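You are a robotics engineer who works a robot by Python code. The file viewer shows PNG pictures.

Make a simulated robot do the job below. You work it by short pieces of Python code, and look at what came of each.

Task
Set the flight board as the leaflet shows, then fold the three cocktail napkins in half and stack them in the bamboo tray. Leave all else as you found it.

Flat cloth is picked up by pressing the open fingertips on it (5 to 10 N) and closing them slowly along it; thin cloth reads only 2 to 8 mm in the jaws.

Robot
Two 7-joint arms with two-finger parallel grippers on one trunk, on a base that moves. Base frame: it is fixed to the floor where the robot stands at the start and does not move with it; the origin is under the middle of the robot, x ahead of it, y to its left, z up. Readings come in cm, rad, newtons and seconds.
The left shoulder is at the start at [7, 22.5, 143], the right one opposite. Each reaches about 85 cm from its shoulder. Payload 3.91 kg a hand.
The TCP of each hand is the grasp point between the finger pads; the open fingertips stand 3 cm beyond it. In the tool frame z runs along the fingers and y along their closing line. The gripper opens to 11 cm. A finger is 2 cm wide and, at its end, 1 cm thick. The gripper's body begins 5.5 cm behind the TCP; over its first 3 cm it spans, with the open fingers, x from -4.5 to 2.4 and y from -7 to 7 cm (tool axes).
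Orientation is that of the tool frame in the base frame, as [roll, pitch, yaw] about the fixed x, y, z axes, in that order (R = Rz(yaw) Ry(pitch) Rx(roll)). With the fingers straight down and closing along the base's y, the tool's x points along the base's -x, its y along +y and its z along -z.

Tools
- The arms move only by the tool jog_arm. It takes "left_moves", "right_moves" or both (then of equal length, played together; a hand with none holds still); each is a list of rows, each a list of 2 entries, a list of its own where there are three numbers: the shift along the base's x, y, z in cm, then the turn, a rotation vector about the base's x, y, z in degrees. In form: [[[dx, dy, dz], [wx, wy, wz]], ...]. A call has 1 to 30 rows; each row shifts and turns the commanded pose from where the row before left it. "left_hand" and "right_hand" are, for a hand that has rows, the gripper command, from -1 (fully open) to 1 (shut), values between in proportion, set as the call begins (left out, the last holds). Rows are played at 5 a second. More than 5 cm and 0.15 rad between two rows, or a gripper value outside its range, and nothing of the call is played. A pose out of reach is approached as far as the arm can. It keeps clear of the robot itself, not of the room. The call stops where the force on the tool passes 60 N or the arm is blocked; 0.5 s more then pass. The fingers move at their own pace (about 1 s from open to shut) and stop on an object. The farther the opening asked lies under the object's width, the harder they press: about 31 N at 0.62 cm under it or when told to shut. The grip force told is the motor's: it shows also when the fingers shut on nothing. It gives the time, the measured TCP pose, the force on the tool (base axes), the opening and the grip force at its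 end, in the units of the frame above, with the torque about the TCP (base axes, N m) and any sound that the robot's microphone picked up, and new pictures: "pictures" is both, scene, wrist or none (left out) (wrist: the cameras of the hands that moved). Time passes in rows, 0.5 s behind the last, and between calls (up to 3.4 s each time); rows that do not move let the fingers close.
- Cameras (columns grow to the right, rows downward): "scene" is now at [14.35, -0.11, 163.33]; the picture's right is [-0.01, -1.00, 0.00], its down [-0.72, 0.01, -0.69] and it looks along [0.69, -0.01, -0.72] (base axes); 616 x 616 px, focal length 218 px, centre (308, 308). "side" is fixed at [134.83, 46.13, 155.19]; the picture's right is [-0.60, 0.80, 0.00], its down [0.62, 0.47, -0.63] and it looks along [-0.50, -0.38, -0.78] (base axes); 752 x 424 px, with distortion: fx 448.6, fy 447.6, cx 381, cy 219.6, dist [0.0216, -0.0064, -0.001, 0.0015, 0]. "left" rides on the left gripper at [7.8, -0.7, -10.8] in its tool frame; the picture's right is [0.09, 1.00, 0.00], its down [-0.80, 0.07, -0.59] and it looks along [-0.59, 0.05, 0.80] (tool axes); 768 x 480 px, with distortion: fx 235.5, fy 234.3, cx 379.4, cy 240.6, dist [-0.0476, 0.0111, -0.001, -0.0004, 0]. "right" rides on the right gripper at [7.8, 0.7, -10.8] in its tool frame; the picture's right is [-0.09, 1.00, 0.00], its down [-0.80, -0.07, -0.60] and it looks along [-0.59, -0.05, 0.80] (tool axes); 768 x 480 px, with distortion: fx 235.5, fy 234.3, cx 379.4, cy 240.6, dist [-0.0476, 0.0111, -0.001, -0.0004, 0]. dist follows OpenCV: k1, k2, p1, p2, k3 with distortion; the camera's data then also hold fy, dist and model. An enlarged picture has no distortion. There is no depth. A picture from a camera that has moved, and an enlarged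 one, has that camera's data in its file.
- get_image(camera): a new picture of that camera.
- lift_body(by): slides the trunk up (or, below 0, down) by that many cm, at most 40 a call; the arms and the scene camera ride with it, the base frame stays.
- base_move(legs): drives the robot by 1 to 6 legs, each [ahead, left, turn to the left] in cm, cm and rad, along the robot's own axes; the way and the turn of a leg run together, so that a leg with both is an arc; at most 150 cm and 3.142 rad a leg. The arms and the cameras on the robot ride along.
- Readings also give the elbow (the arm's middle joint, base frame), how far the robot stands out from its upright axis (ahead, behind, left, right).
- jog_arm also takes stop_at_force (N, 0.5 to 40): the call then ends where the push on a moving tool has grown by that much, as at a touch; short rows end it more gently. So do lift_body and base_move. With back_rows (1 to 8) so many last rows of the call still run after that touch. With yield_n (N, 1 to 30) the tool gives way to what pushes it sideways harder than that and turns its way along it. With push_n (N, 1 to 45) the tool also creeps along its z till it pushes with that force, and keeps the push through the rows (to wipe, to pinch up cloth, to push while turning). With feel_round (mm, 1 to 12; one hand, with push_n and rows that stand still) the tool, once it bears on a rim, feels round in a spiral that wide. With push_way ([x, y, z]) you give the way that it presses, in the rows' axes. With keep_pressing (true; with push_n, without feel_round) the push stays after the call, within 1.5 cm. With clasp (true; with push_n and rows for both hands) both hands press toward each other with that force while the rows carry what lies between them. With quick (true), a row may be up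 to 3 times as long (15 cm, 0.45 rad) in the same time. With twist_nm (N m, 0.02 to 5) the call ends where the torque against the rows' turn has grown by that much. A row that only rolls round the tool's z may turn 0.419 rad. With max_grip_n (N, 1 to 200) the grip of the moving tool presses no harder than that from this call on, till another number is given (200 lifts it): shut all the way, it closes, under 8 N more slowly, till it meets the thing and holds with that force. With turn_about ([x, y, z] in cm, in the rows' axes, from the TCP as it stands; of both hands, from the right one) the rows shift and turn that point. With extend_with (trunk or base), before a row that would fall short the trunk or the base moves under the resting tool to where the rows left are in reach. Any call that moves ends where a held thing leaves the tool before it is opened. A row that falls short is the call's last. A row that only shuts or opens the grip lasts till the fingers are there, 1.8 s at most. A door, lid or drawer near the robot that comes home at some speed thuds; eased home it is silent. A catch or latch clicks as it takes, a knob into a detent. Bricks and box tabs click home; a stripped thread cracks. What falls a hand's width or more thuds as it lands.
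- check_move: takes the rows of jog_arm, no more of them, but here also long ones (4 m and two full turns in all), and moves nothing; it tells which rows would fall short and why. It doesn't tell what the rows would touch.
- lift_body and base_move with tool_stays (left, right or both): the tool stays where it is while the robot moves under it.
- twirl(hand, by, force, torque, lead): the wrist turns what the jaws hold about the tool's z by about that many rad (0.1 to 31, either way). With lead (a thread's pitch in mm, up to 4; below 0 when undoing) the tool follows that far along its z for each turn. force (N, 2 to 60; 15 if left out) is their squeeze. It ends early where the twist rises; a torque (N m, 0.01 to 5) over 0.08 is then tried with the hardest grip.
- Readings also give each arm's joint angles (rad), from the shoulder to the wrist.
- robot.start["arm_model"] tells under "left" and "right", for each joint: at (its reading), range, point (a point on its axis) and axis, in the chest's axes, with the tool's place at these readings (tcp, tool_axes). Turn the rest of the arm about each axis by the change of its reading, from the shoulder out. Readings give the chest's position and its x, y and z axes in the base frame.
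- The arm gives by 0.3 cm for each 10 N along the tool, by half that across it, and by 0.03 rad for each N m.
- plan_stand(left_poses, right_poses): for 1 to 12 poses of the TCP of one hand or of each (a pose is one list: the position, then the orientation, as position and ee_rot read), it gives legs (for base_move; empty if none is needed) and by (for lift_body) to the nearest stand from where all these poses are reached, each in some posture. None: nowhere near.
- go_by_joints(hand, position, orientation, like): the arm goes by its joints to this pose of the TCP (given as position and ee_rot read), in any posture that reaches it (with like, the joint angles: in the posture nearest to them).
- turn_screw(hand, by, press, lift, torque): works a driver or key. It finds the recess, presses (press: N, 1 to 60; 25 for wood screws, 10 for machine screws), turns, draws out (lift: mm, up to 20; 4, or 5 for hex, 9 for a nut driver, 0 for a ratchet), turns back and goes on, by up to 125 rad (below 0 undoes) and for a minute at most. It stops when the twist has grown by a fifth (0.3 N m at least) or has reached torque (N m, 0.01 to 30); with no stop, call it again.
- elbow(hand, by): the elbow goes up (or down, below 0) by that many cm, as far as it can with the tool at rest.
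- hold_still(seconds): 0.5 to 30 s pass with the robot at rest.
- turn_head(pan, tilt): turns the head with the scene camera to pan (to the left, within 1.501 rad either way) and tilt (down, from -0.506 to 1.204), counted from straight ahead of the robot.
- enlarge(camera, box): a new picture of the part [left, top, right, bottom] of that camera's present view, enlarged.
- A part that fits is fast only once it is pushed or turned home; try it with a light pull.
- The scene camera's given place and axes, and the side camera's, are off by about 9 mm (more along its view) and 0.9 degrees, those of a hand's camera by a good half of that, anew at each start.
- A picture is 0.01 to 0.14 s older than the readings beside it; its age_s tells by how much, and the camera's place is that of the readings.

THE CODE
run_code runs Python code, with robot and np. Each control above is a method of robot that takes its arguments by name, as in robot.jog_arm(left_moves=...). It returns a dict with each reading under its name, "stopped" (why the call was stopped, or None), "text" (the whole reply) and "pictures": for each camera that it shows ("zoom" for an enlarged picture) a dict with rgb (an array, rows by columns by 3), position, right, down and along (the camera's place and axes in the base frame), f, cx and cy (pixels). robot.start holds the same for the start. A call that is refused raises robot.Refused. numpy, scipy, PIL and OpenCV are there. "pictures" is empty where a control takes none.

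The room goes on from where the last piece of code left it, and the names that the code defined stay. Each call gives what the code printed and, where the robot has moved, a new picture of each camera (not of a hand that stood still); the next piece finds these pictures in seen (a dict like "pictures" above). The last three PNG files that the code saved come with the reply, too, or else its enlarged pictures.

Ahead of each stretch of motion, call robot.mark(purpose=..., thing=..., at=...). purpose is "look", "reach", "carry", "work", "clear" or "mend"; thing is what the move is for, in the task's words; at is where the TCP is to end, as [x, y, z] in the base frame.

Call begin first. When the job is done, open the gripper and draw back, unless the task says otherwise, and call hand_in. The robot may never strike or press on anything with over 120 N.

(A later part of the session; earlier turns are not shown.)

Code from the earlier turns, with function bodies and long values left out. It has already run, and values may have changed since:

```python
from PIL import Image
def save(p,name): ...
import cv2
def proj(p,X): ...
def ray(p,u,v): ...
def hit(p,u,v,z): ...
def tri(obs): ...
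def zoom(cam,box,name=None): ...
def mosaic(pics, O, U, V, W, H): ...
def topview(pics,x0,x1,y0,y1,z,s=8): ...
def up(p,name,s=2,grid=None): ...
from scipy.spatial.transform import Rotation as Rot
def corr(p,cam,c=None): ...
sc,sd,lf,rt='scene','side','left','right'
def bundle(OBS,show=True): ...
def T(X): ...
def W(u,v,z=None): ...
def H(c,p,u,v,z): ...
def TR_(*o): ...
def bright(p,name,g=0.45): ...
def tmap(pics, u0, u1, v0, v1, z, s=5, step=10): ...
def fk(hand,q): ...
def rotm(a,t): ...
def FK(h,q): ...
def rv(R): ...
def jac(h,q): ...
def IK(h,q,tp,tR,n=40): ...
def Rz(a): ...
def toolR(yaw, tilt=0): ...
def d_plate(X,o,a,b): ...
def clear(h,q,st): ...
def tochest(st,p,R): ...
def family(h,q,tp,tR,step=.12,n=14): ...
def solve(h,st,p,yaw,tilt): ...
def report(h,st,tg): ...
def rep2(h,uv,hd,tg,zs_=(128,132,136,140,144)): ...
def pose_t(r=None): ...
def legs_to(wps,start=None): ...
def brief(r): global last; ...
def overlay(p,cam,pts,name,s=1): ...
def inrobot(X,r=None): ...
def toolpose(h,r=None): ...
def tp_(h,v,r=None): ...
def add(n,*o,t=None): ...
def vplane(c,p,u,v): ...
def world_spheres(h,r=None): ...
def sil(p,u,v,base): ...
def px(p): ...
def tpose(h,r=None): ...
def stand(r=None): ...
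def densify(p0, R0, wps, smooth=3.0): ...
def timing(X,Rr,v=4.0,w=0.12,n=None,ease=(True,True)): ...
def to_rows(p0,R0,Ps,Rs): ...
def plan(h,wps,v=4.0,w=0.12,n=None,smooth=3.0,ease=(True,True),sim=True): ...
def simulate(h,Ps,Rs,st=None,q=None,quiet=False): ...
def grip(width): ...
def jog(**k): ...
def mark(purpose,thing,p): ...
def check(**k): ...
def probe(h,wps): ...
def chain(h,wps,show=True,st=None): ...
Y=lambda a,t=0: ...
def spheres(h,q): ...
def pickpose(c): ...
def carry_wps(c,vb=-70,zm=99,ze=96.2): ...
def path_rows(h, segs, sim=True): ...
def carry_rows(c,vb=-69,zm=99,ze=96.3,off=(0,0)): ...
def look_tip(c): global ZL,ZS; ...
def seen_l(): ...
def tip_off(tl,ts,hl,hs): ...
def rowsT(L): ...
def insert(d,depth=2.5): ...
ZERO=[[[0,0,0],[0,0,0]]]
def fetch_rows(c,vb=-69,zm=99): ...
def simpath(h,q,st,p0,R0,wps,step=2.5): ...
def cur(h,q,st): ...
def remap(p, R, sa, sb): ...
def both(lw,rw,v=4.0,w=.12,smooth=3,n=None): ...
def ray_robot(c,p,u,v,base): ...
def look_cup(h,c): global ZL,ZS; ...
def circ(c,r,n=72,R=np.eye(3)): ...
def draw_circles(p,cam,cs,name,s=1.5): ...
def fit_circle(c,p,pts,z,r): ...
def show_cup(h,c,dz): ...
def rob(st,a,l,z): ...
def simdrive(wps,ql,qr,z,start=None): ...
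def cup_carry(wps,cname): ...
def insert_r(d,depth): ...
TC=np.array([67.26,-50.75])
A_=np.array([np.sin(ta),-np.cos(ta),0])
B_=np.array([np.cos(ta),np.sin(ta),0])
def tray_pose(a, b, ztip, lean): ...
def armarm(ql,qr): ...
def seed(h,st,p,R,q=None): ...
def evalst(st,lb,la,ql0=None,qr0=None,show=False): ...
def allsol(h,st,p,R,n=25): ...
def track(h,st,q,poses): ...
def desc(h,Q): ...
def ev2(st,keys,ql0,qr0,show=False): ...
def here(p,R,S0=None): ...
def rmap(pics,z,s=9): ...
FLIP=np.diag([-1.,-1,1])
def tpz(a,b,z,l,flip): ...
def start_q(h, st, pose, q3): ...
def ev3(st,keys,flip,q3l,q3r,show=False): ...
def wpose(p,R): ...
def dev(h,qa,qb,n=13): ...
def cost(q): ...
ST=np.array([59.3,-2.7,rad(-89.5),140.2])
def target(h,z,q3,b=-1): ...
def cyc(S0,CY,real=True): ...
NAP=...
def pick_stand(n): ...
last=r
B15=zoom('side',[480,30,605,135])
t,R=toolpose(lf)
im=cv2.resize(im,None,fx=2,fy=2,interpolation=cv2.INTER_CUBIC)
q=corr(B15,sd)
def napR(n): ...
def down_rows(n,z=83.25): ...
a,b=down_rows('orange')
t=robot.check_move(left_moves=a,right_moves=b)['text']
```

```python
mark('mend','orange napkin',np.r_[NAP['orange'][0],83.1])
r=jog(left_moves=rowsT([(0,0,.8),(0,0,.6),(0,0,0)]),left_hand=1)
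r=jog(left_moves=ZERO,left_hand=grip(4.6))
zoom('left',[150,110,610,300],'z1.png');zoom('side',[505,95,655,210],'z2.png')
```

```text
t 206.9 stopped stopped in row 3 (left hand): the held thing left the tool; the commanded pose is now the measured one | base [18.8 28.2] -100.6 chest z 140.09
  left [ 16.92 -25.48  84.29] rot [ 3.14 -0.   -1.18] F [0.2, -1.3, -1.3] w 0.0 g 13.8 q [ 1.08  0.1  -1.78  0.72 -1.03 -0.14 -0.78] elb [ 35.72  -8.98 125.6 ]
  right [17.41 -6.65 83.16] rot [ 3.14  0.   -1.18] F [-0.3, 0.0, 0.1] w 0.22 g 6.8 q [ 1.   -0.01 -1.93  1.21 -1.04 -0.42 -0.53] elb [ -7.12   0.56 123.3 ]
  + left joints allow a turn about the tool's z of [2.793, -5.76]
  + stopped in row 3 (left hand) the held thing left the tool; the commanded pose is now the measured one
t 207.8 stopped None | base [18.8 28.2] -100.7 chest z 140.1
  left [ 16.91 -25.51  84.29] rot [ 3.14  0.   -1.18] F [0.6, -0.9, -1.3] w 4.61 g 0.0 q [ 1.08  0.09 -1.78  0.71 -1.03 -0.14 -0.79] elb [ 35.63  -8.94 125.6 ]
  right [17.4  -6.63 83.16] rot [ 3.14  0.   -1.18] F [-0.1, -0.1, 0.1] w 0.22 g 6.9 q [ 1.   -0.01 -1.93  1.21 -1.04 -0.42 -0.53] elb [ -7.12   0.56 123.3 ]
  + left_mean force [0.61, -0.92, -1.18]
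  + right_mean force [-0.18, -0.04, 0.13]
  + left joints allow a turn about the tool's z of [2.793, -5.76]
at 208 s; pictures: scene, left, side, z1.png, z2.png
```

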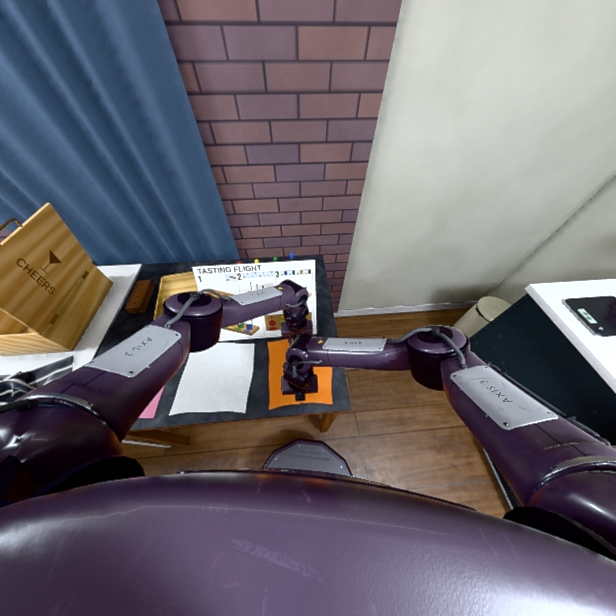

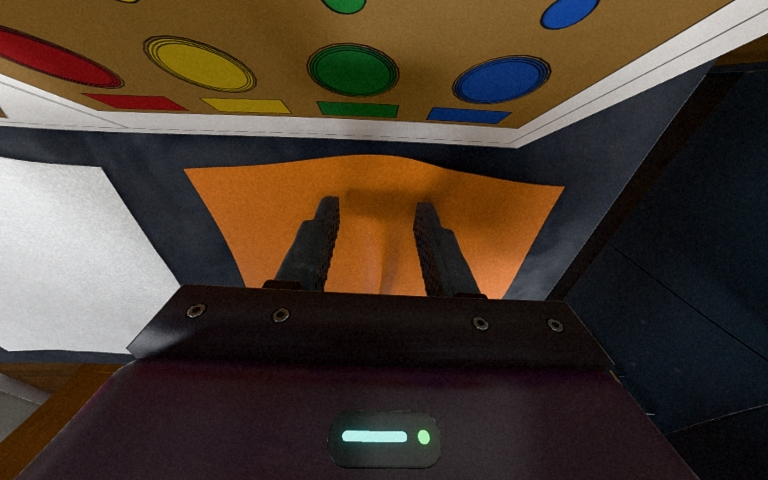

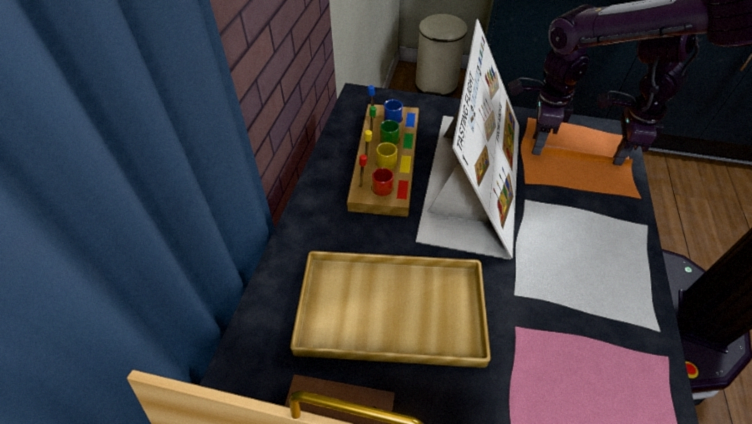

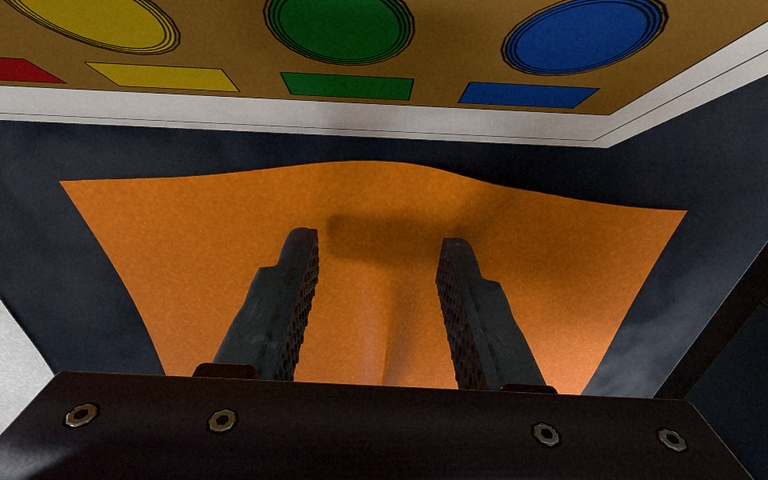

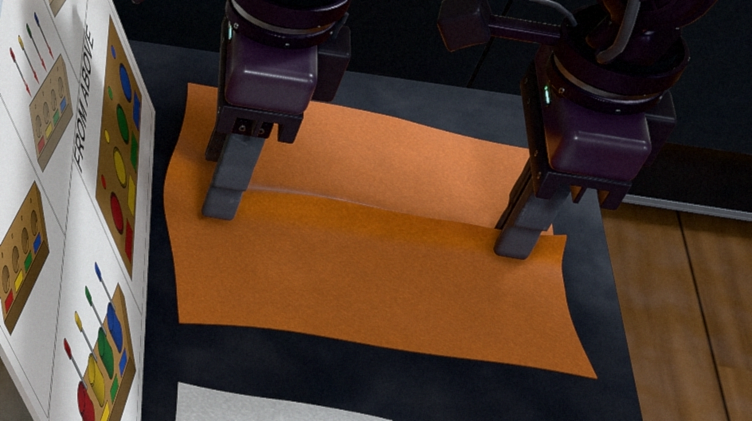

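```python
pl_=robot.get_image(camera='left')['pictures']['left'];save(pl_,'a.png') if False else None
from PIL import Image
Image.fromarray(pl_['rgb']).resize((1536,960),Image.LANCZOS).save('l.png')
ps_=robot.get_image(camera='side')['pictures']['side']
Image.fromarray(ps_['rgb']).resize((1504,848),Image.LANCZOS).save('s.png')
pc_=robot.get_image(camera='scene')['pictures']['scene']
Image.fromarray(pc_['rgb']).resize((1232,1232),Image.LANCZOS).save('c.png')
```

```text
at 208 s; pictures: l.png, s.png, c.png
```

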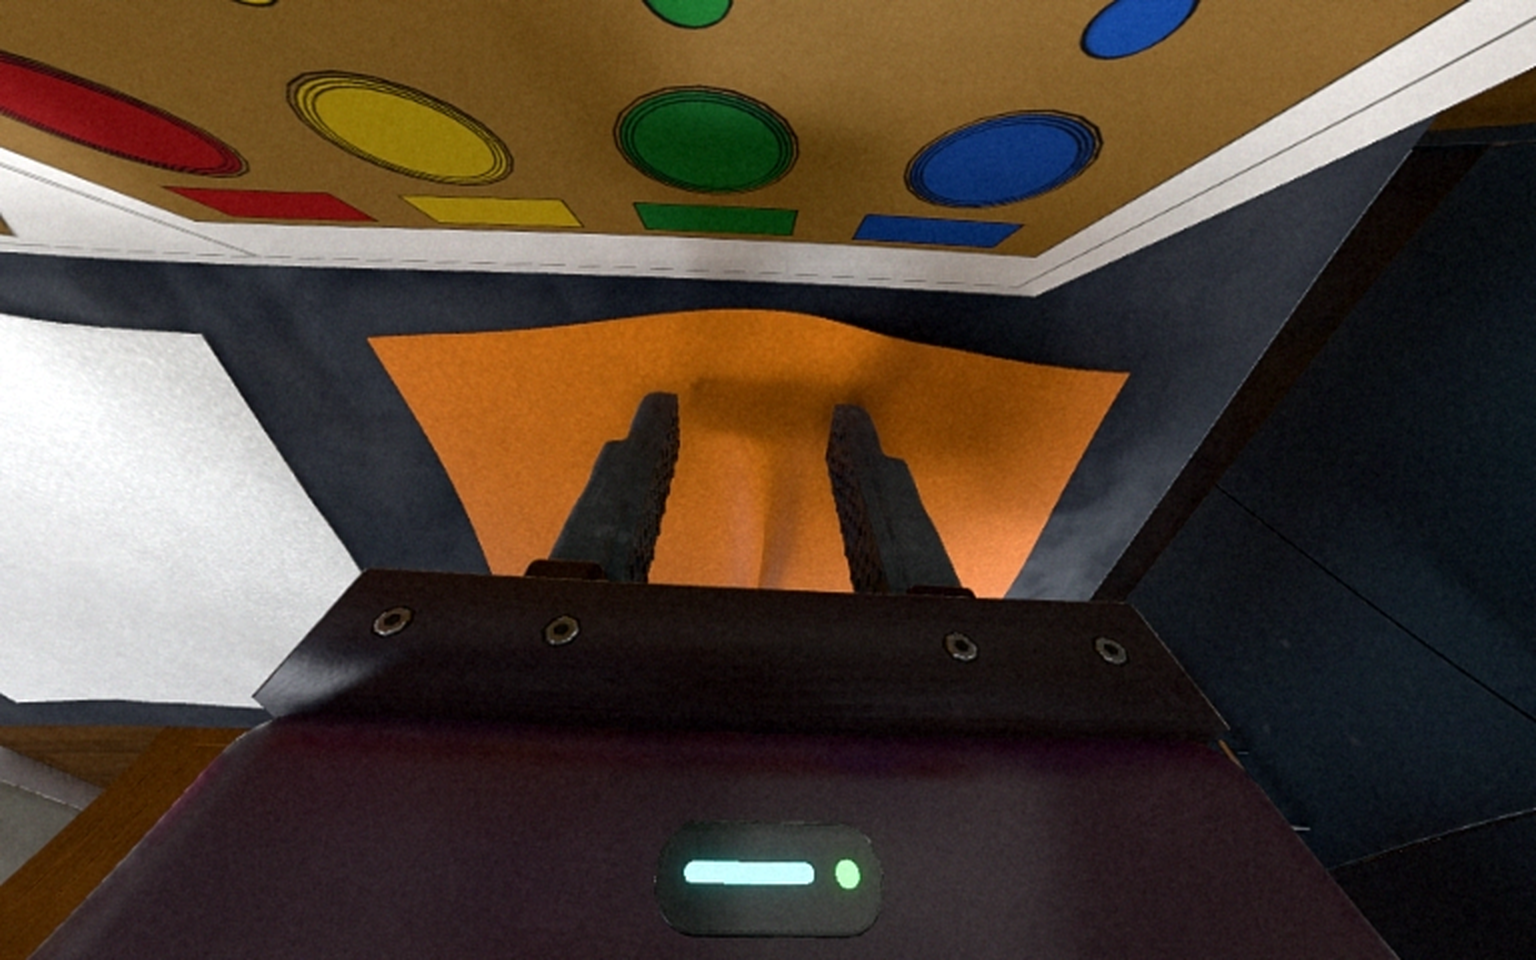

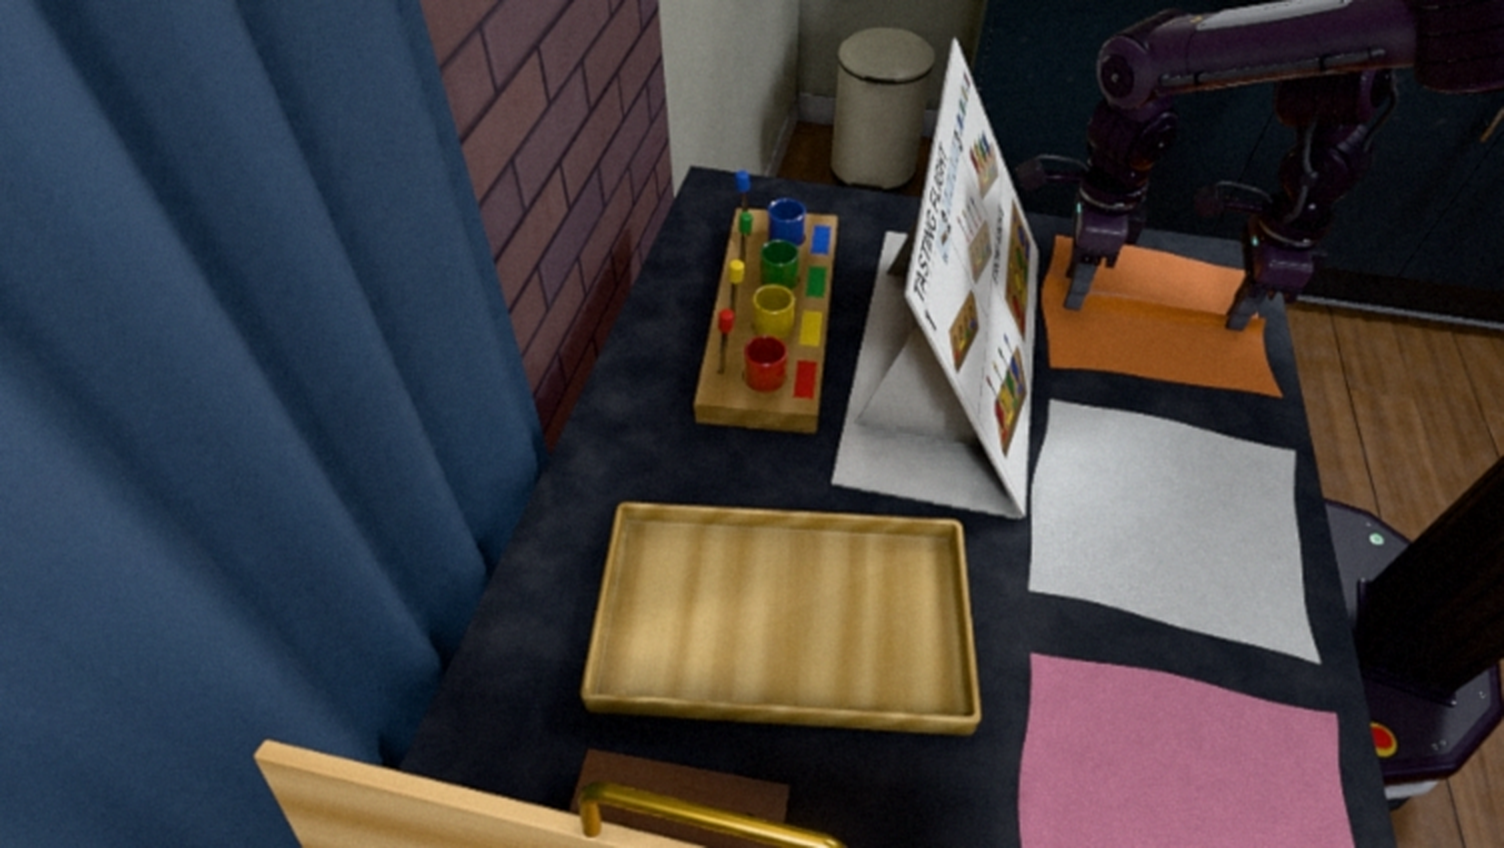

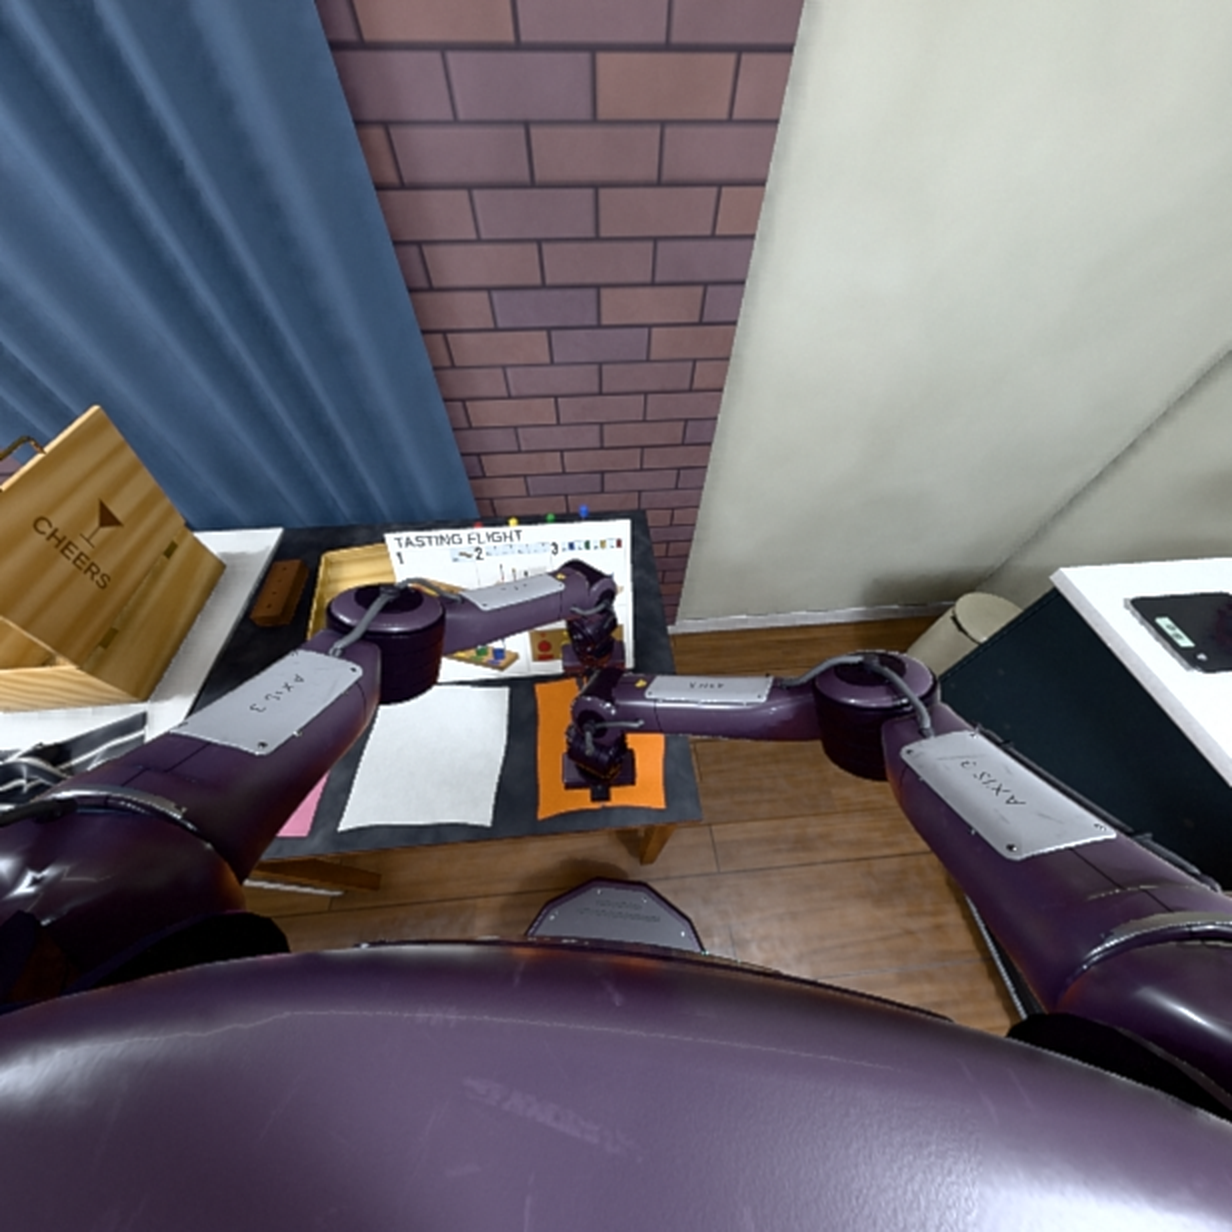

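```python
p,R=tpose(lf);print(p)
tgt=np.array([16.95,-24.9,83.25])
mark('mend','orange napkin',tgt)
d=tgt-p
r=jog(left_moves=rowsT([d*[.6,.6,.35],d*[.4,.4,.4],d*[0,0,.25]])+ZERO*1)
r=jog(left_moves=ZERO*5,push_n=9)
```

```text
[ 16.91 -25.51  84.29]
t 209.0 stopped None | base [18.8 28.2] -100.7 chest z 140.1
  left [ 16.89 -24.9   83.28] rot [ 3.14  0.   -1.18] F [-0.1, -0.4, 0.7] w 4.61 g 0.1 q [ 1.06  0.09 -1.78  0.7  -1.01 -0.14 -0.79] elb [ 35.44  -8.63 125.  ]
  right [17.4  -6.63 83.16] rot [ 3.14  0.   -1.18] F [-0.1, -0.1, 0.2] w 0.22 g 7.1 q [ 1.   -0.01 -1.93  1.21 -1.04 -0.42 -0.53] elb [ -7.12   0.56 123.3 ]
  + left joints allow a turn about the tool's z of [2.793, -5.76]
t 210.1 stopped None | base [18.8 28.2] -100.7 chest z 140.11
  left [ 16.87 -24.89  83.15] rot [ 3.14  0.   -1.18] F [0.1, 0.4, 8.6] w 4.61 g 0.0 q [ 1.06  0.08 -1.78  0.68 -1.01 -0.14 -0.79] elb [ 35.25  -8.55 124.9 ]
  right [17.41 -6.59 83.15] rot [ 3.14  0.   -1.18] F [-0.3, -0.4, -0.1] w 0.22 g 7.1 q [ 1.   -0.01 -1.93  1.21 -1.03 -0.42 -0.53] elb [ -7.12   0.56 123.3 ]
  + left_mean force [0.01, 0.05, 7.64]
  + right_mean force [-0.19, -0.33, -0.11]
  + left joints allow a turn about the tool's z of [2.793, -5.76]
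at 210 s; pictures: scene, left, side
```

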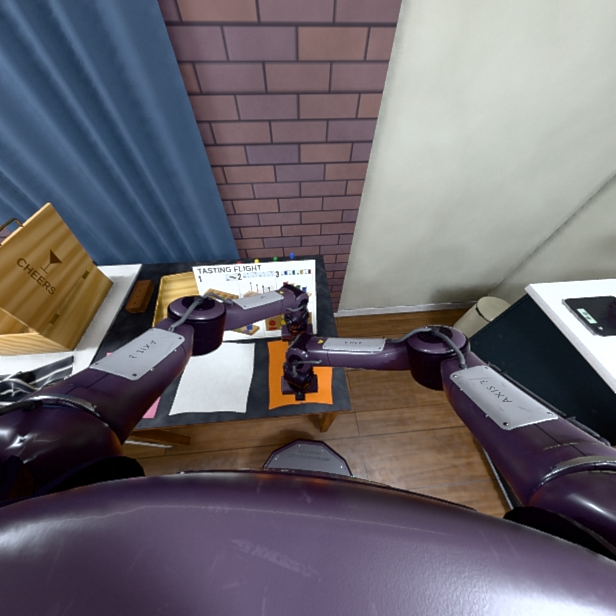

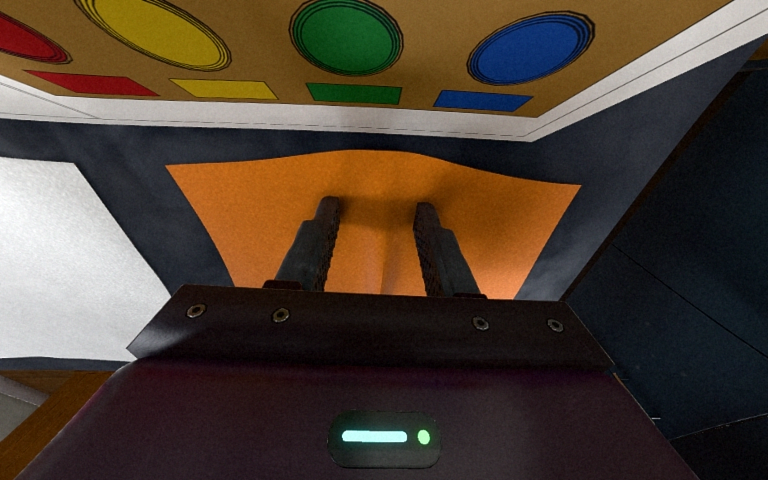

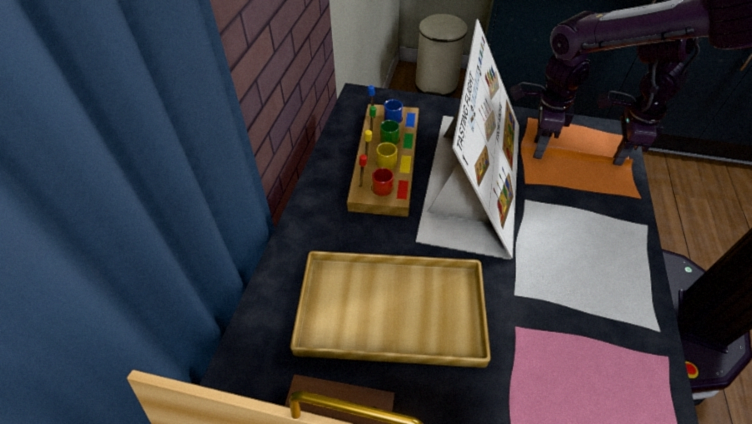

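```python
r=jog(left_moves=ZERO*8,push_n=9,left_hand=1,max_grip_n=7.5)
```

```text
t 215.9 stopped None | base [18.8 28.2] -100.7 chest z 140.11
  left [ 16.73 -24.93  83.15] rot [ 3.14 -0.01 -1.18] F [-0.6, 1.4, 10.6] w 0.22 g 5.3 q [ 1.05  0.08 -1.78  0.68 -1.01 -0.14 -0.79] elb [ 35.16  -8.51 124.9 ]
  right [17.39 -6.6  83.17] rot [ 3.14  0.   -1.18] F [-0.3, -0.1, -0.4] w 0.22 g 7.1 q [ 1.   -0.01 -1.93  1.21 -1.03 -0.42 -0.53] elb [ -7.12   0.56 123.3 ]
  + left_mean force [-0.36, 0.51, 9.04]
  + right_mean force [-0.57, -0.05, -0.16]
  + left joints allow a turn about the tool's z of [2.793, -5.76]
at 216 s; pictures: scene, left, side
```

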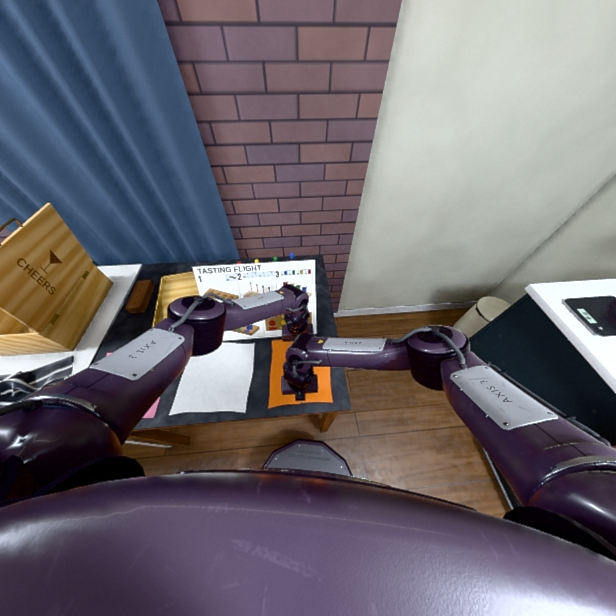

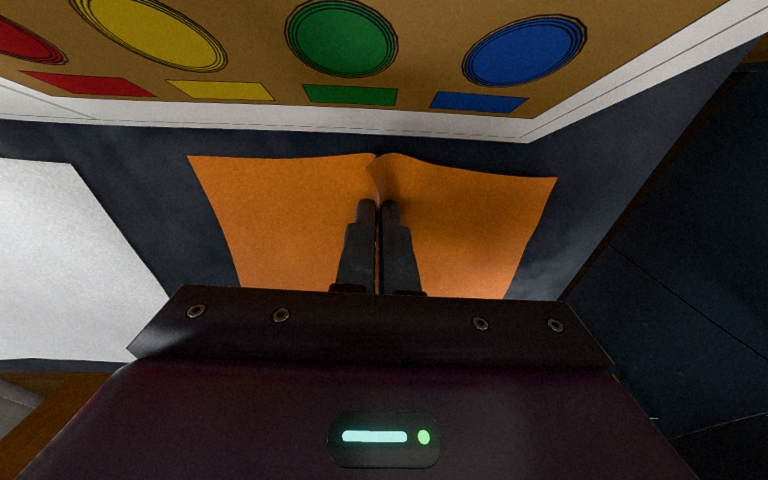

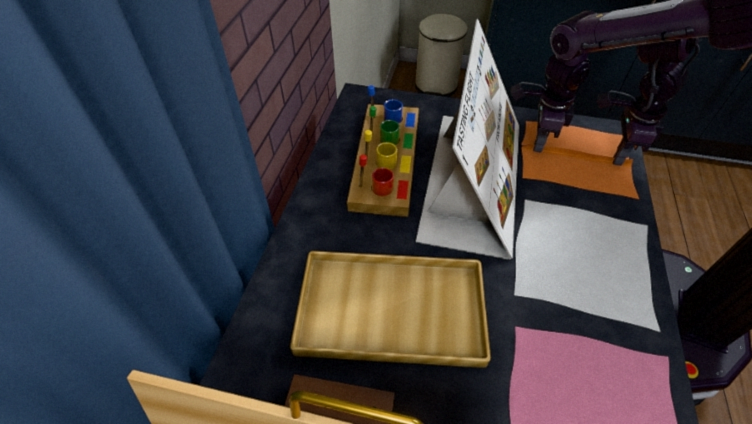

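```python
pl,Rl=tpose(lf);pr,Rr_=tpose(rt)
mark('work','orange napkin',np.r_[pl[:2],97.7])
L,R_=both([(np.r_[pl[:2],97.7],Rl)],[(np.r_[pr[:2],97.7],Rr_)],v=1.5)
print(len(L))
r=jog(left_moves=L,right_moves=R_,max_grip_n=20)
p=zoom('side',[480,40,700,230],'z.png')
```

```text
left 13 rows; ik err 0.00 clear leaflet/lid/wall [ 1.51 53.27 52.43] end [ 8.47 53.27 52.43] q end [ 1.27  0.3  -1.64  1.18 -1.31 -0.2  -0.55]
right 13 rows; ik err 0.01 clear leaflet/lid/wall [17.38 76.2  70.7 ] end [24.34 76.2  70.7 ] q end [ 1.21  0.09 -1.73  1.6  -1.39 -0.37 -0.23]
13
t 219.7 stopped None | base [18.8 28.2] -100.7 chest z 140.15
  left [ 16.82 -24.88  97.25] rot [ 3.14 -0.   -1.18] F [-0.4, -0.7, -0.7] w 0.19 g 17.9 q [ 1.26  0.31 -1.63  1.2  -1.31 -0.22 -0.55] elb [ 41.56 -11.59 131.3 ]
  right [17.38 -6.58 97.57] rot [ 3.14  0.   -1.18] F [0.1, -0.9, 0.3] w 0.19 g 17.8 q [ 1.35  0.05 -1.89  1.64 -1.26 -0.25 -0.15] elb [ -9.64  -3.35 133.  ]
  + left joints allow a turn about the tool's z of [2.967, -3.665]
  + right joints allow a turn about the tool's z of [3.142, -3.142]
at 220 s; pictures: scene, right, left, side, z.png
```

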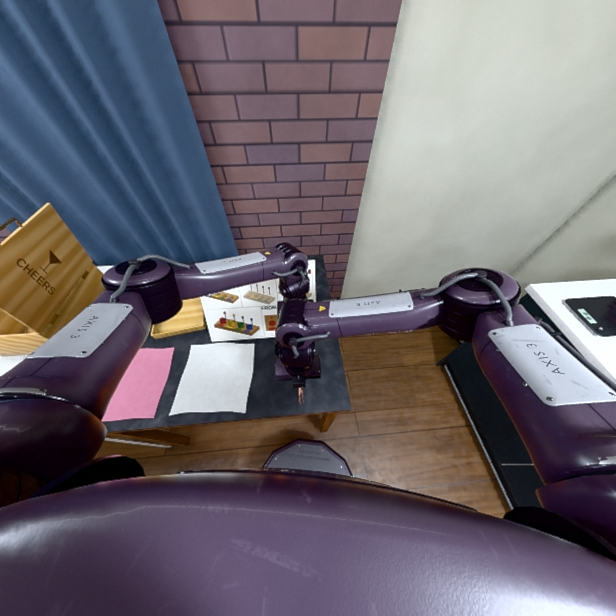

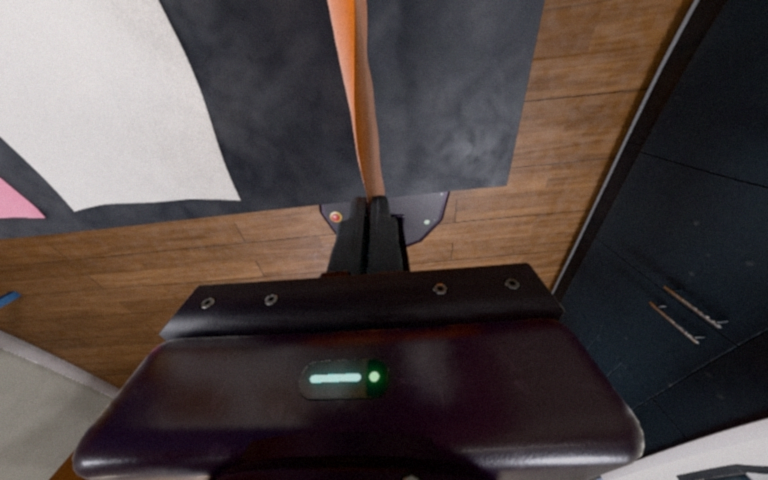

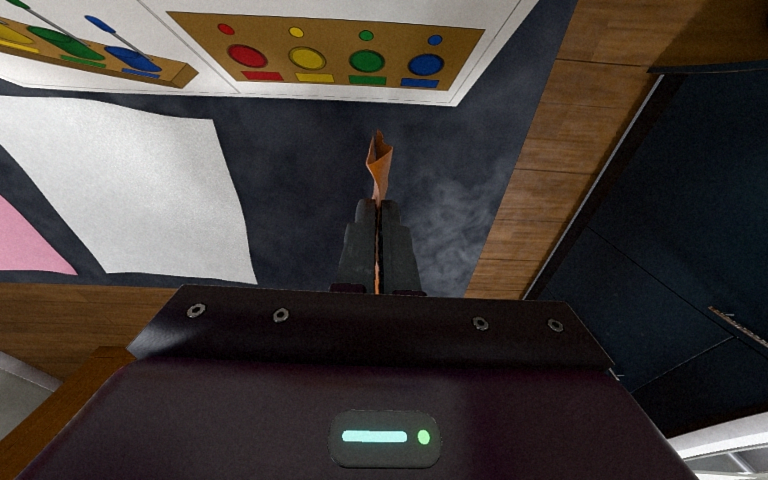

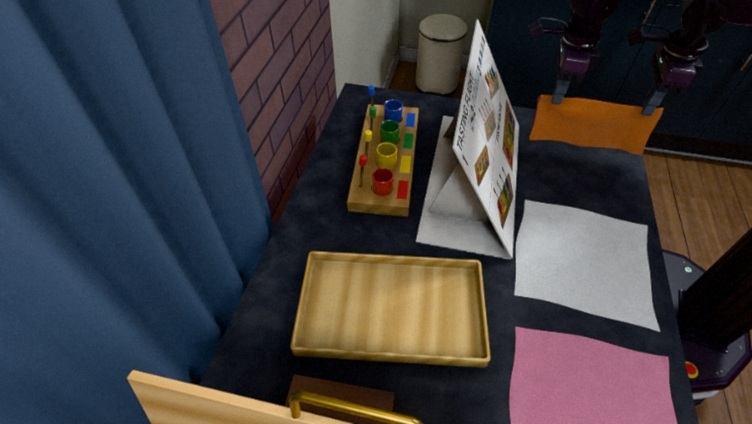

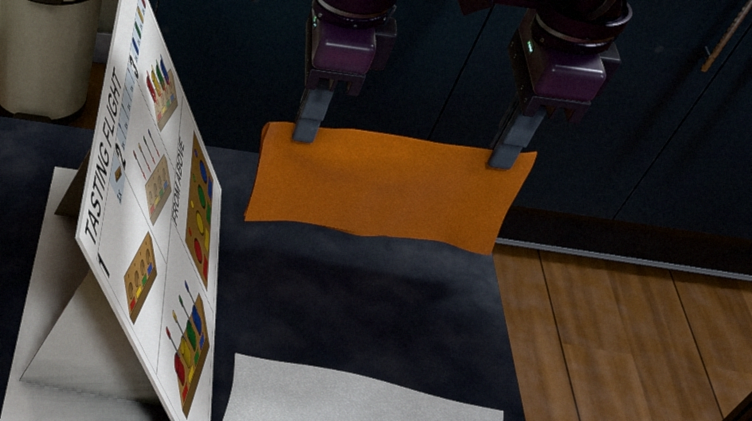

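```python
def onplane(cam,p,px,py,P0,n):
    a=np.array(H(cam,p,px,py,80.));b=np.array(H(cam,p,px,py,100.))
    if len(a)==2: a=np.r_[a,80];b=np.r_[b,100]
    t=(P0-a)@n/((b-a)@n);return a+t*(b-a)
pl,_=tpose(lf);pr,_=tpose(rt);n_=np.cross(pl-pr,[0,0,1]);n_/=np.linalg.norm(n_)
pz=p
for nm,(x,y) in dict(topB=(268,122),botB=(245,220),mid=(370,236),botA=(491,254),topA=(537,152),topmid=(400,136),tipB=(303,141),tipA=(499,168)).items(): print(nm,onplane('side',pz,x,y,pl,n_))
```

```text
topB [18.09 17.15 76.12]
botB [18.13 18.47 60.2 ]
mid [18.63 34.75 66.29]
botA [19.04 48.42 71.02]
topA [18.99 46.96 85.52]
topmid [18.57 32.91 81.19]
tipB [18.25 22.25 75.51]
tipA [18.92 44.35 82.03]
at 220 s; pictures: none, as the robot has not moved
```

```python
def onplane(cam,p,px,py,P0,n):
    a=np.array(T(H(cam,p,px,py,80.)));b=np.array(T(H(cam,p,px,py,100.)))
    t=(P0-a)@n/((b-a)@n);return a+t*(b-a)
for nm,(x,y) in dict(topB=(268,122),botB=(245,220),mid=(370,236),botA=(491,254),topA=(537,152),topmid=(400,136),tipB=(303,141),tipA=(499,168)).items(): print(nm,onplane('side',pz,x,y,pl,n_))
print(pl,pr, stand(), ST)
ql=np.array(last['left_joint angles']);qr=np.array(last['right_joint angles'])
def napcorner(st,pts):
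    return [remap(p,np.eye(3),stand(),st)[0] for p in pts]
for h in (lf,rt):
    p,R=remap(*tpose(h),stand(),ST);d=p[:2]-TC;print(h,p,'a',d@A_[:2],'b',d@B_[:2])
```

```text
topB [ 16.72 -28.4   94.83]
botB [ 16.75 -27.42  82.42]
mid [ 17.14 -14.53  83.07]
botA [17.5  -2.47 83.35]
topA [17.46 -3.8  96.01]
topmid [ 17.09 -16.07  95.51]
tipB [ 16.83 -24.56  93.3 ]
tipA [17.39 -6.18 93.67]
[ 16.82 -24.88  97.25] [17.38 -6.58 97.57] [ 18.77  27.43  -1.76 140.15] [ 59.3   -2.7   -1.56 140.2 ]
left [ 67.52 -54.39  97.3 ] a 3.633765404075434 b -0.32178274582849126
right [ 64.52 -36.34  97.62] a -14.665459381235134 b -0.39709713140763064
at 220 s; pictures: none, as the robot has not moved
```

```python
def base_for(S):
    # base pose that puts the chest at S
    d=Rz(-pose_t()[2])[:2,:2]@(pose_t()[:2]-stand()[:2]);xy=S[:2]+Rz(S[2])[:2,:2]@d
    return (xy[0],xy[1],np.degrees(S[2]))
print(base_for(ST))
WP=[(50,28.2,-91),(58.6,21,-89.5),base_for(ST)]
legs=simdrive(WP,ql,qr,140.15);print(legs)
WP2=[(58.8,27,-89.5),base_for(ST)]
print(simdrive(WP2,ql,qr,140.15))
```

```text
(np.float64(59.169896864852106), np.float64(-1.9172591018025913), np.float64(-89.5))
{'leaf': 7.5, 'lid': 5.6, 'wall': 14.0, 'leg': -0.2, 'col': 3.4, 'cupboard': 81.0}
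[[-3.16, 31.09, 0.1687], [7.16, 8.63, 0.0262], [22.92, 0.37, 0.0]]
{'leaf': 7.5, 'lid': 5.6, 'wall': 14.0, 'leg': -0.2, 'col': 3.4, 'cupboard': 81.4}
[[-2.33, 40.02, 0.1949], [28.92, 0.12, 0.0]]
at 220 s; pictures: none, as the robot has not moved
```

```python
legs=legs_to(WP2)
mark('carry','orange napkin to the bamboo tray',[67.5,-54.4,97.3])
r=robot.base_move(legs=legs);brief(r);print(stand())
for h in (lf,rt):
    p,R=tpose(h);d=p[:2]-TC;print(h,p,'a',d@A_[:2],'b',d@B_[:2])
pz=zoom('side',[260,130,560,400],'z.png')
```

```text
t 224.6 stopped None | base [59.6 -2. ] -89.1 chest z 140.15
  left [ 68.16 -54.49  97.27] rot [ 3.14 -0.   -0.98] F [0.7, 0.4, -0.2] w 0.19 g 18.1 q [ 1.27  0.31 -1.63  1.2  -1.31 -0.22 -0.54] elb [ 89.76 -36.57 131.3 ]
  right [ 65.04 -36.46  97.58] rot [ 3.14  0.   -0.97] F [0.0, 0.1, 0.8] w 0.19 g 17.7 q [ 1.35  0.05 -1.89  1.65 -1.26 -0.25 -0.14] elb [ 37.92 -38.56 133.  ]
[ 59.65  -3.08  -1.55 140.15]
left [ 68.16 -54.49  97.27] a 3.831109745852635 b 0.2872736374208817
right [ 65.04 -36.46  97.58] a -14.462032332965505 b 0.09374616088844129
at 225 s; pictures: scene, right, left, side, z.png
```

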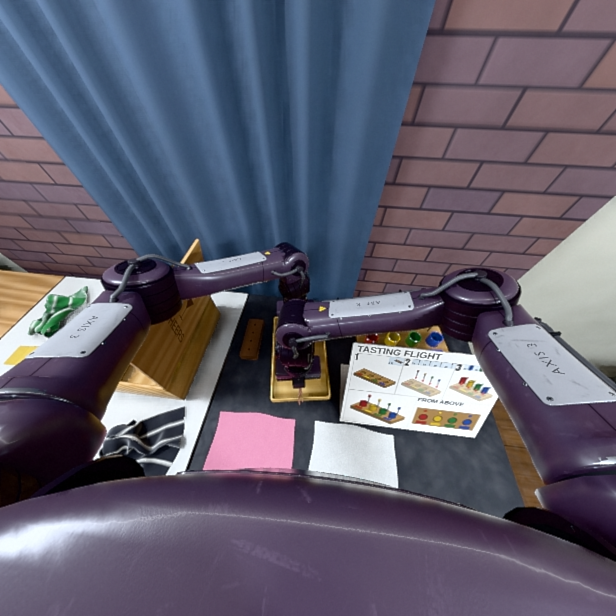

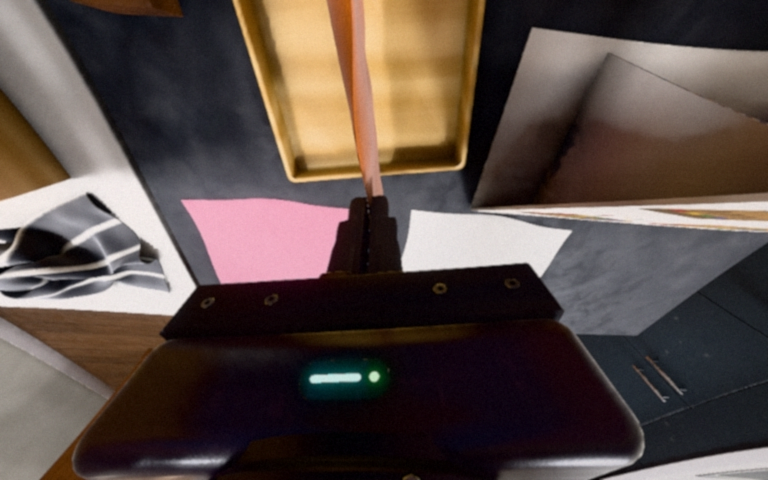

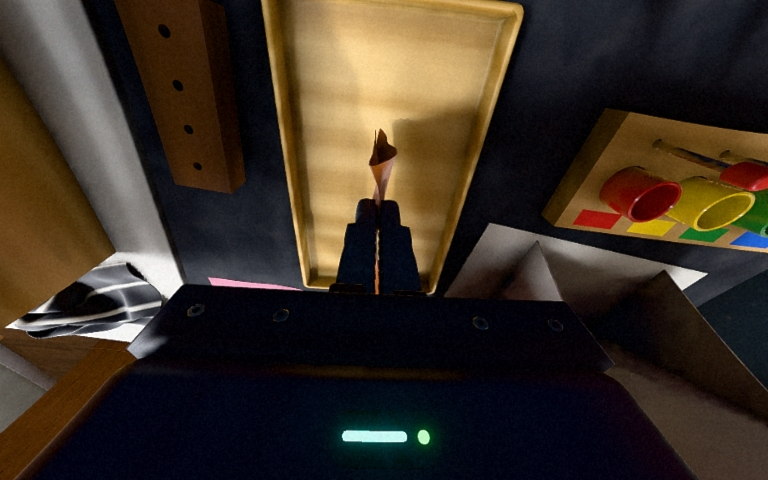

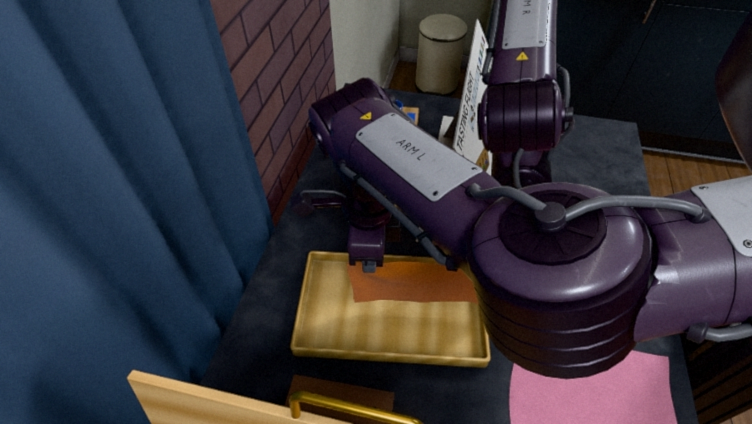

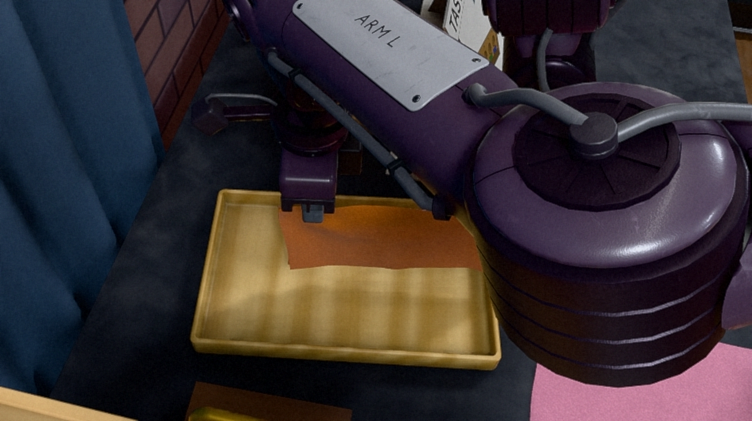

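```python
from scipy.interpolate import PchipInterpolator
def tray_state(h):
    p,R=tpose(h);tip=p+3*R[:,2];d=tip[:2]-TC
    lean=np.degrees(np.arctan2((-R[:,2])@B_,(-R[:,2])[2]))
    return np.array([d@A_[:2],d@B_[:2],tip[2],lean])
def tray_rows(K,half,dz=(0,0),db=(0,0),show=True,check=True):
    # K: list of (row index, a, b, ztip, leanL, leanR); starts from the present state
    sl,sr=tray_state(lf),tray_state(rt);out={};Q={}
    ts=np.array([0]+[k[0] for k in K],float);N=int(ts[-1]);tt=np.arange(1,N+1)
    for j,(h,s,sg) in enumerate(((lf,sl,1),(rt,sr,-1))):
        V=np.array([s]+[[k[1]+sg*half,k[2]+db[j],k[3]+dz[j],k[4+j]] for k in K])
        t2=np.r_[-1,ts,N+1];V2=np.vstack([V[0],V,V[-1]])
        C=PchipInterpolator(t2,V2)(tt)
        p0,R0=tpose(h);pa,Ra=tpz(*s,True);dR=Rot.from_matrix(R0@Ra.T).as_rotvec()
        Ps,Rs=[],[]
        for t,c in zip(tt,C):
            p,R=tpz(*c,True);w=max(0,1-t/ts[1]);Ps.append(p+w*(p0-pa));Rs.append(Rot.from_rotvec(w*dR).as_matrix()@R)
        out[h+'_moves']=to_rows(p0,R0,Ps,Rs);q=np.array(last[h+'_joint angles']);Q[h]=[]
        for p,R in zip(Ps,Rs):
            q,e=IK(h,q,*tochest(stand(),p,R),20);Q[h].append((q.copy(),e))
    if show:
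        st=stand()
        for i,((a,e1),(b,e2)) in enumerate(zip(Q[lf],Q[rt])):
            if i%2==1 or i==N-1: print(i+1,'ik %.2f %.2f arms %.1f leaf %.1f lid %.1f wall %.1f'%(e1,e2,armarm(a,b),min(clear(lf,a,st)[0],clear(rt,b,st)[0]),clear(lf,a,st)[1],clear(lf,a,st)[2]),'step',np.round(np.linalg.norm(out['left_moves'][i][0]),2),'qr2 %.2f'%b[1])
    if check: print(robot.check_move(**out)['text'])
    return out
print(tray_state(lf),tray_state(rt))
K=[(5,-0.1,-4.2,94.2,10,8),(10,-0.1,-7.0,91.9,15,12),(14,-0.1,-4.8,89.7,15,10),(20,-0.1,0.3,85.3,15,5),(27,-0.1,4.7,81.6,15,0)]
mv=tray_rows(K,9.15,dz=(0.1,-0.1))
```

```text
[ 3.84  0.29 94.27 -0.02] [-14.47   0.09  94.58   0.09]
2 ik 0.00 0.00 arms 2.5 leaf 6.1 lid 5.8 wall 11.1 step 1.51 qr2 0.04
4 ik 0.00 0.00 arms 2.5 leaf 4.3 lid 7.1 wall 8.1 step 1.66 qr2 0.01
6 ik 0.00 0.01 arms 2.6 leaf 3.2 lid 7.4 wall 7.4 step 0.68 qr2 0.01
8 ik 0.00 0.01 arms 2.6 leaf 2.1 lid 7.6 wall 7.3 step 0.83 qr2 0.01
10 ik 0.00 0.00 arms 2.6 leaf 1.6 lid 7.9 wall 7.2 step 0.59 qr2 0.01
12 ik 0.00 0.00 arms 2.6 leaf 2.3 lid 7.4 wall 7.4 step 0.76 qr2 -0.01
14 ik 0.00 0.00 arms 2.6 leaf 3.5 lid 6.4 wall 7.6 step 0.93 qr2 -0.04
16 ik 0.00 0.00 arms 2.7 leaf 4.8 lid 5.5 wall 7.8 step 1.13 qr2 -0.08
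18 ik 0.00 0.00 arms 2.8 leaf 6.4 lid 4.5 wall 8.1 step 1.21 qr2 -0.12
20 ik 0.00 0.00 arms 2.9 leaf 7.8 lid 3.8 wall 8.4 step 1.03 qr2 -0.16
22 ik 0.00 0.00 arms 3.0 leaf 9.0 lid 3.2 wall 8.7 step 1.09 qr2 -0.19
24 ik 0.00 0.00 arms 3.2 leaf 10.2 lid 2.8 wall 8.9 step 0.99 qr2 -0.23
26 ik 0.00 0.00 arms 3.3 leaf 10.4 lid 2.7 wall 9.1 step 0.55 qr2 -0.25
27 ik 0.00 0.00 arms 3.4 leaf 10.4 lid 2.6 wall 9.1 step 0.2 qr2 -0.26
every row is in reach
at 225 s; pictures: scene, side
```

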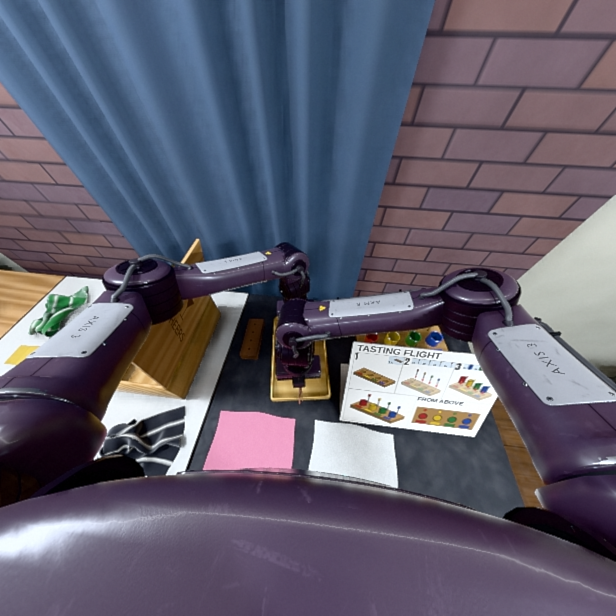

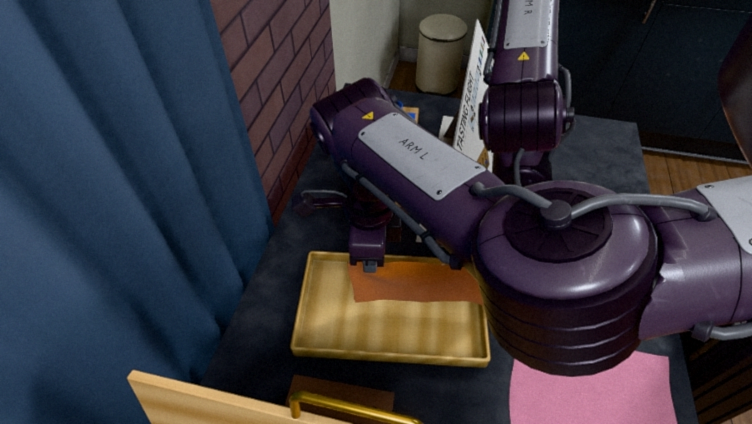

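```python
K=[(5,-0.1,-4.0,94.2,10,8),(10,-0.1,-6.4,91.9,15,12),(14,-0.1,-4.2,89.8,15,10),(20,-0.1,0.7,85.3,15,5),(27,-0.1,4.8,81.7,15,0)]
mv=tray_rows(K,9.15,dz=(0.1,-0.2),check=False)
mark('carry','orange napkin into the bamboo tray',tpz(9.05,4.8,81.8,15,True)[0])
r=jog(**mv)
print(tray_state(lf),tray_state(rt))
pz=zoom('side',[260,180,530,400],'z.png')
```

```text
2 ik 0.00 0.00 arms 2.5 leaf 6.2 lid 5.8 wall 11.1 step 1.5 qr2 0.04
4 ik 0.00 0.00 arms 2.5 leaf 4.4 lid 7.0 wall 8.1 step 1.62 qr2 0.01
6 ik 0.00 0.01 arms 2.6 leaf 3.4 lid 7.2 wall 7.5 step 0.6 qr2 0.00
8 ik 0.00 0.01 arms 2.6 leaf 2.6 lid 7.2 wall 7.4 step 0.77 qr2 -0.01
10 ik 0.01 0.00 arms 2.6 leaf 2.2 lid 7.3 wall 7.3 step 0.57 qr2 -0.01
12 ik 0.00 0.00 arms 2.6 leaf 2.8 lid 6.8 wall 7.5 step 0.75 qr2 -0.03
14 ik 0.00 0.00 arms 2.6 leaf 4.0 lid 5.9 wall 7.7 step 0.91 qr2 -0.06
16 ik 0.00 0.00 arms 2.7 leaf 5.3 lid 5.0 wall 7.9 step 1.12 qr2 -0.10
18 ik 0.00 0.00 arms 2.8 leaf 6.8 lid 4.1 wall 8.2 step 1.2 qr2 -0.14
20 ik 0.00 0.00 arms 2.9 leaf 8.2 lid 3.5 wall 8.5 step 1.01 qr2 -0.17
22 ik 0.00 0.00 arms 3.1 leaf 9.3 lid 3.0 wall 8.7 step 1.04 qr2 -0.20
24 ik 0.00 0.00 arms 3.2 leaf 10.4 lid 2.6 wall 8.9 step 0.94 qr2 -0.24
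26 ik 0.00 0.01 arms 3.3 leaf 10.5 lid 2.5 wall 9.1 step 0.52 qr2 -0.26
27 ik 0.00 0.00 arms 3.3 leaf 10.5 lid 2.5 wall 9.1 step 0.19 qr2 -0.26
t 231.9 stopped None | base [59.6 -1.9] -89.6 chest z 140.12
  left [ 74.26 -58.75  84.72] rot [ 2.88  0.   -0.99] F [0.2, -0.4, 0.1] w 0.19 g 18.0 q [ 1.06  0.29 -1.67  0.69 -0.9   0.1  -1.03] elb [ 89.03 -34.05 125.5 ]
  right [ 70.46 -40.77  84.56] rot [ 3.14 -0.   -0.99] F [-1.7, 0.1, -0.2] w 0.19 g 17.7 q [ 1.07 -0.25 -2.02  0.91 -1.03 -0.2  -0.51] elb [ 46.51 -34.08 125.8 ]
  + left joints allow a turn about the tool's z of [2.618, -5.934]
  + right joints allow a turn about the tool's z of [3.84, -1.047]
[ 9.01  4.86 81.82 14.87] [-9.33  4.75 81.56  0.21]
at 232 s; pictures: scene, right, left, side, z.png
```

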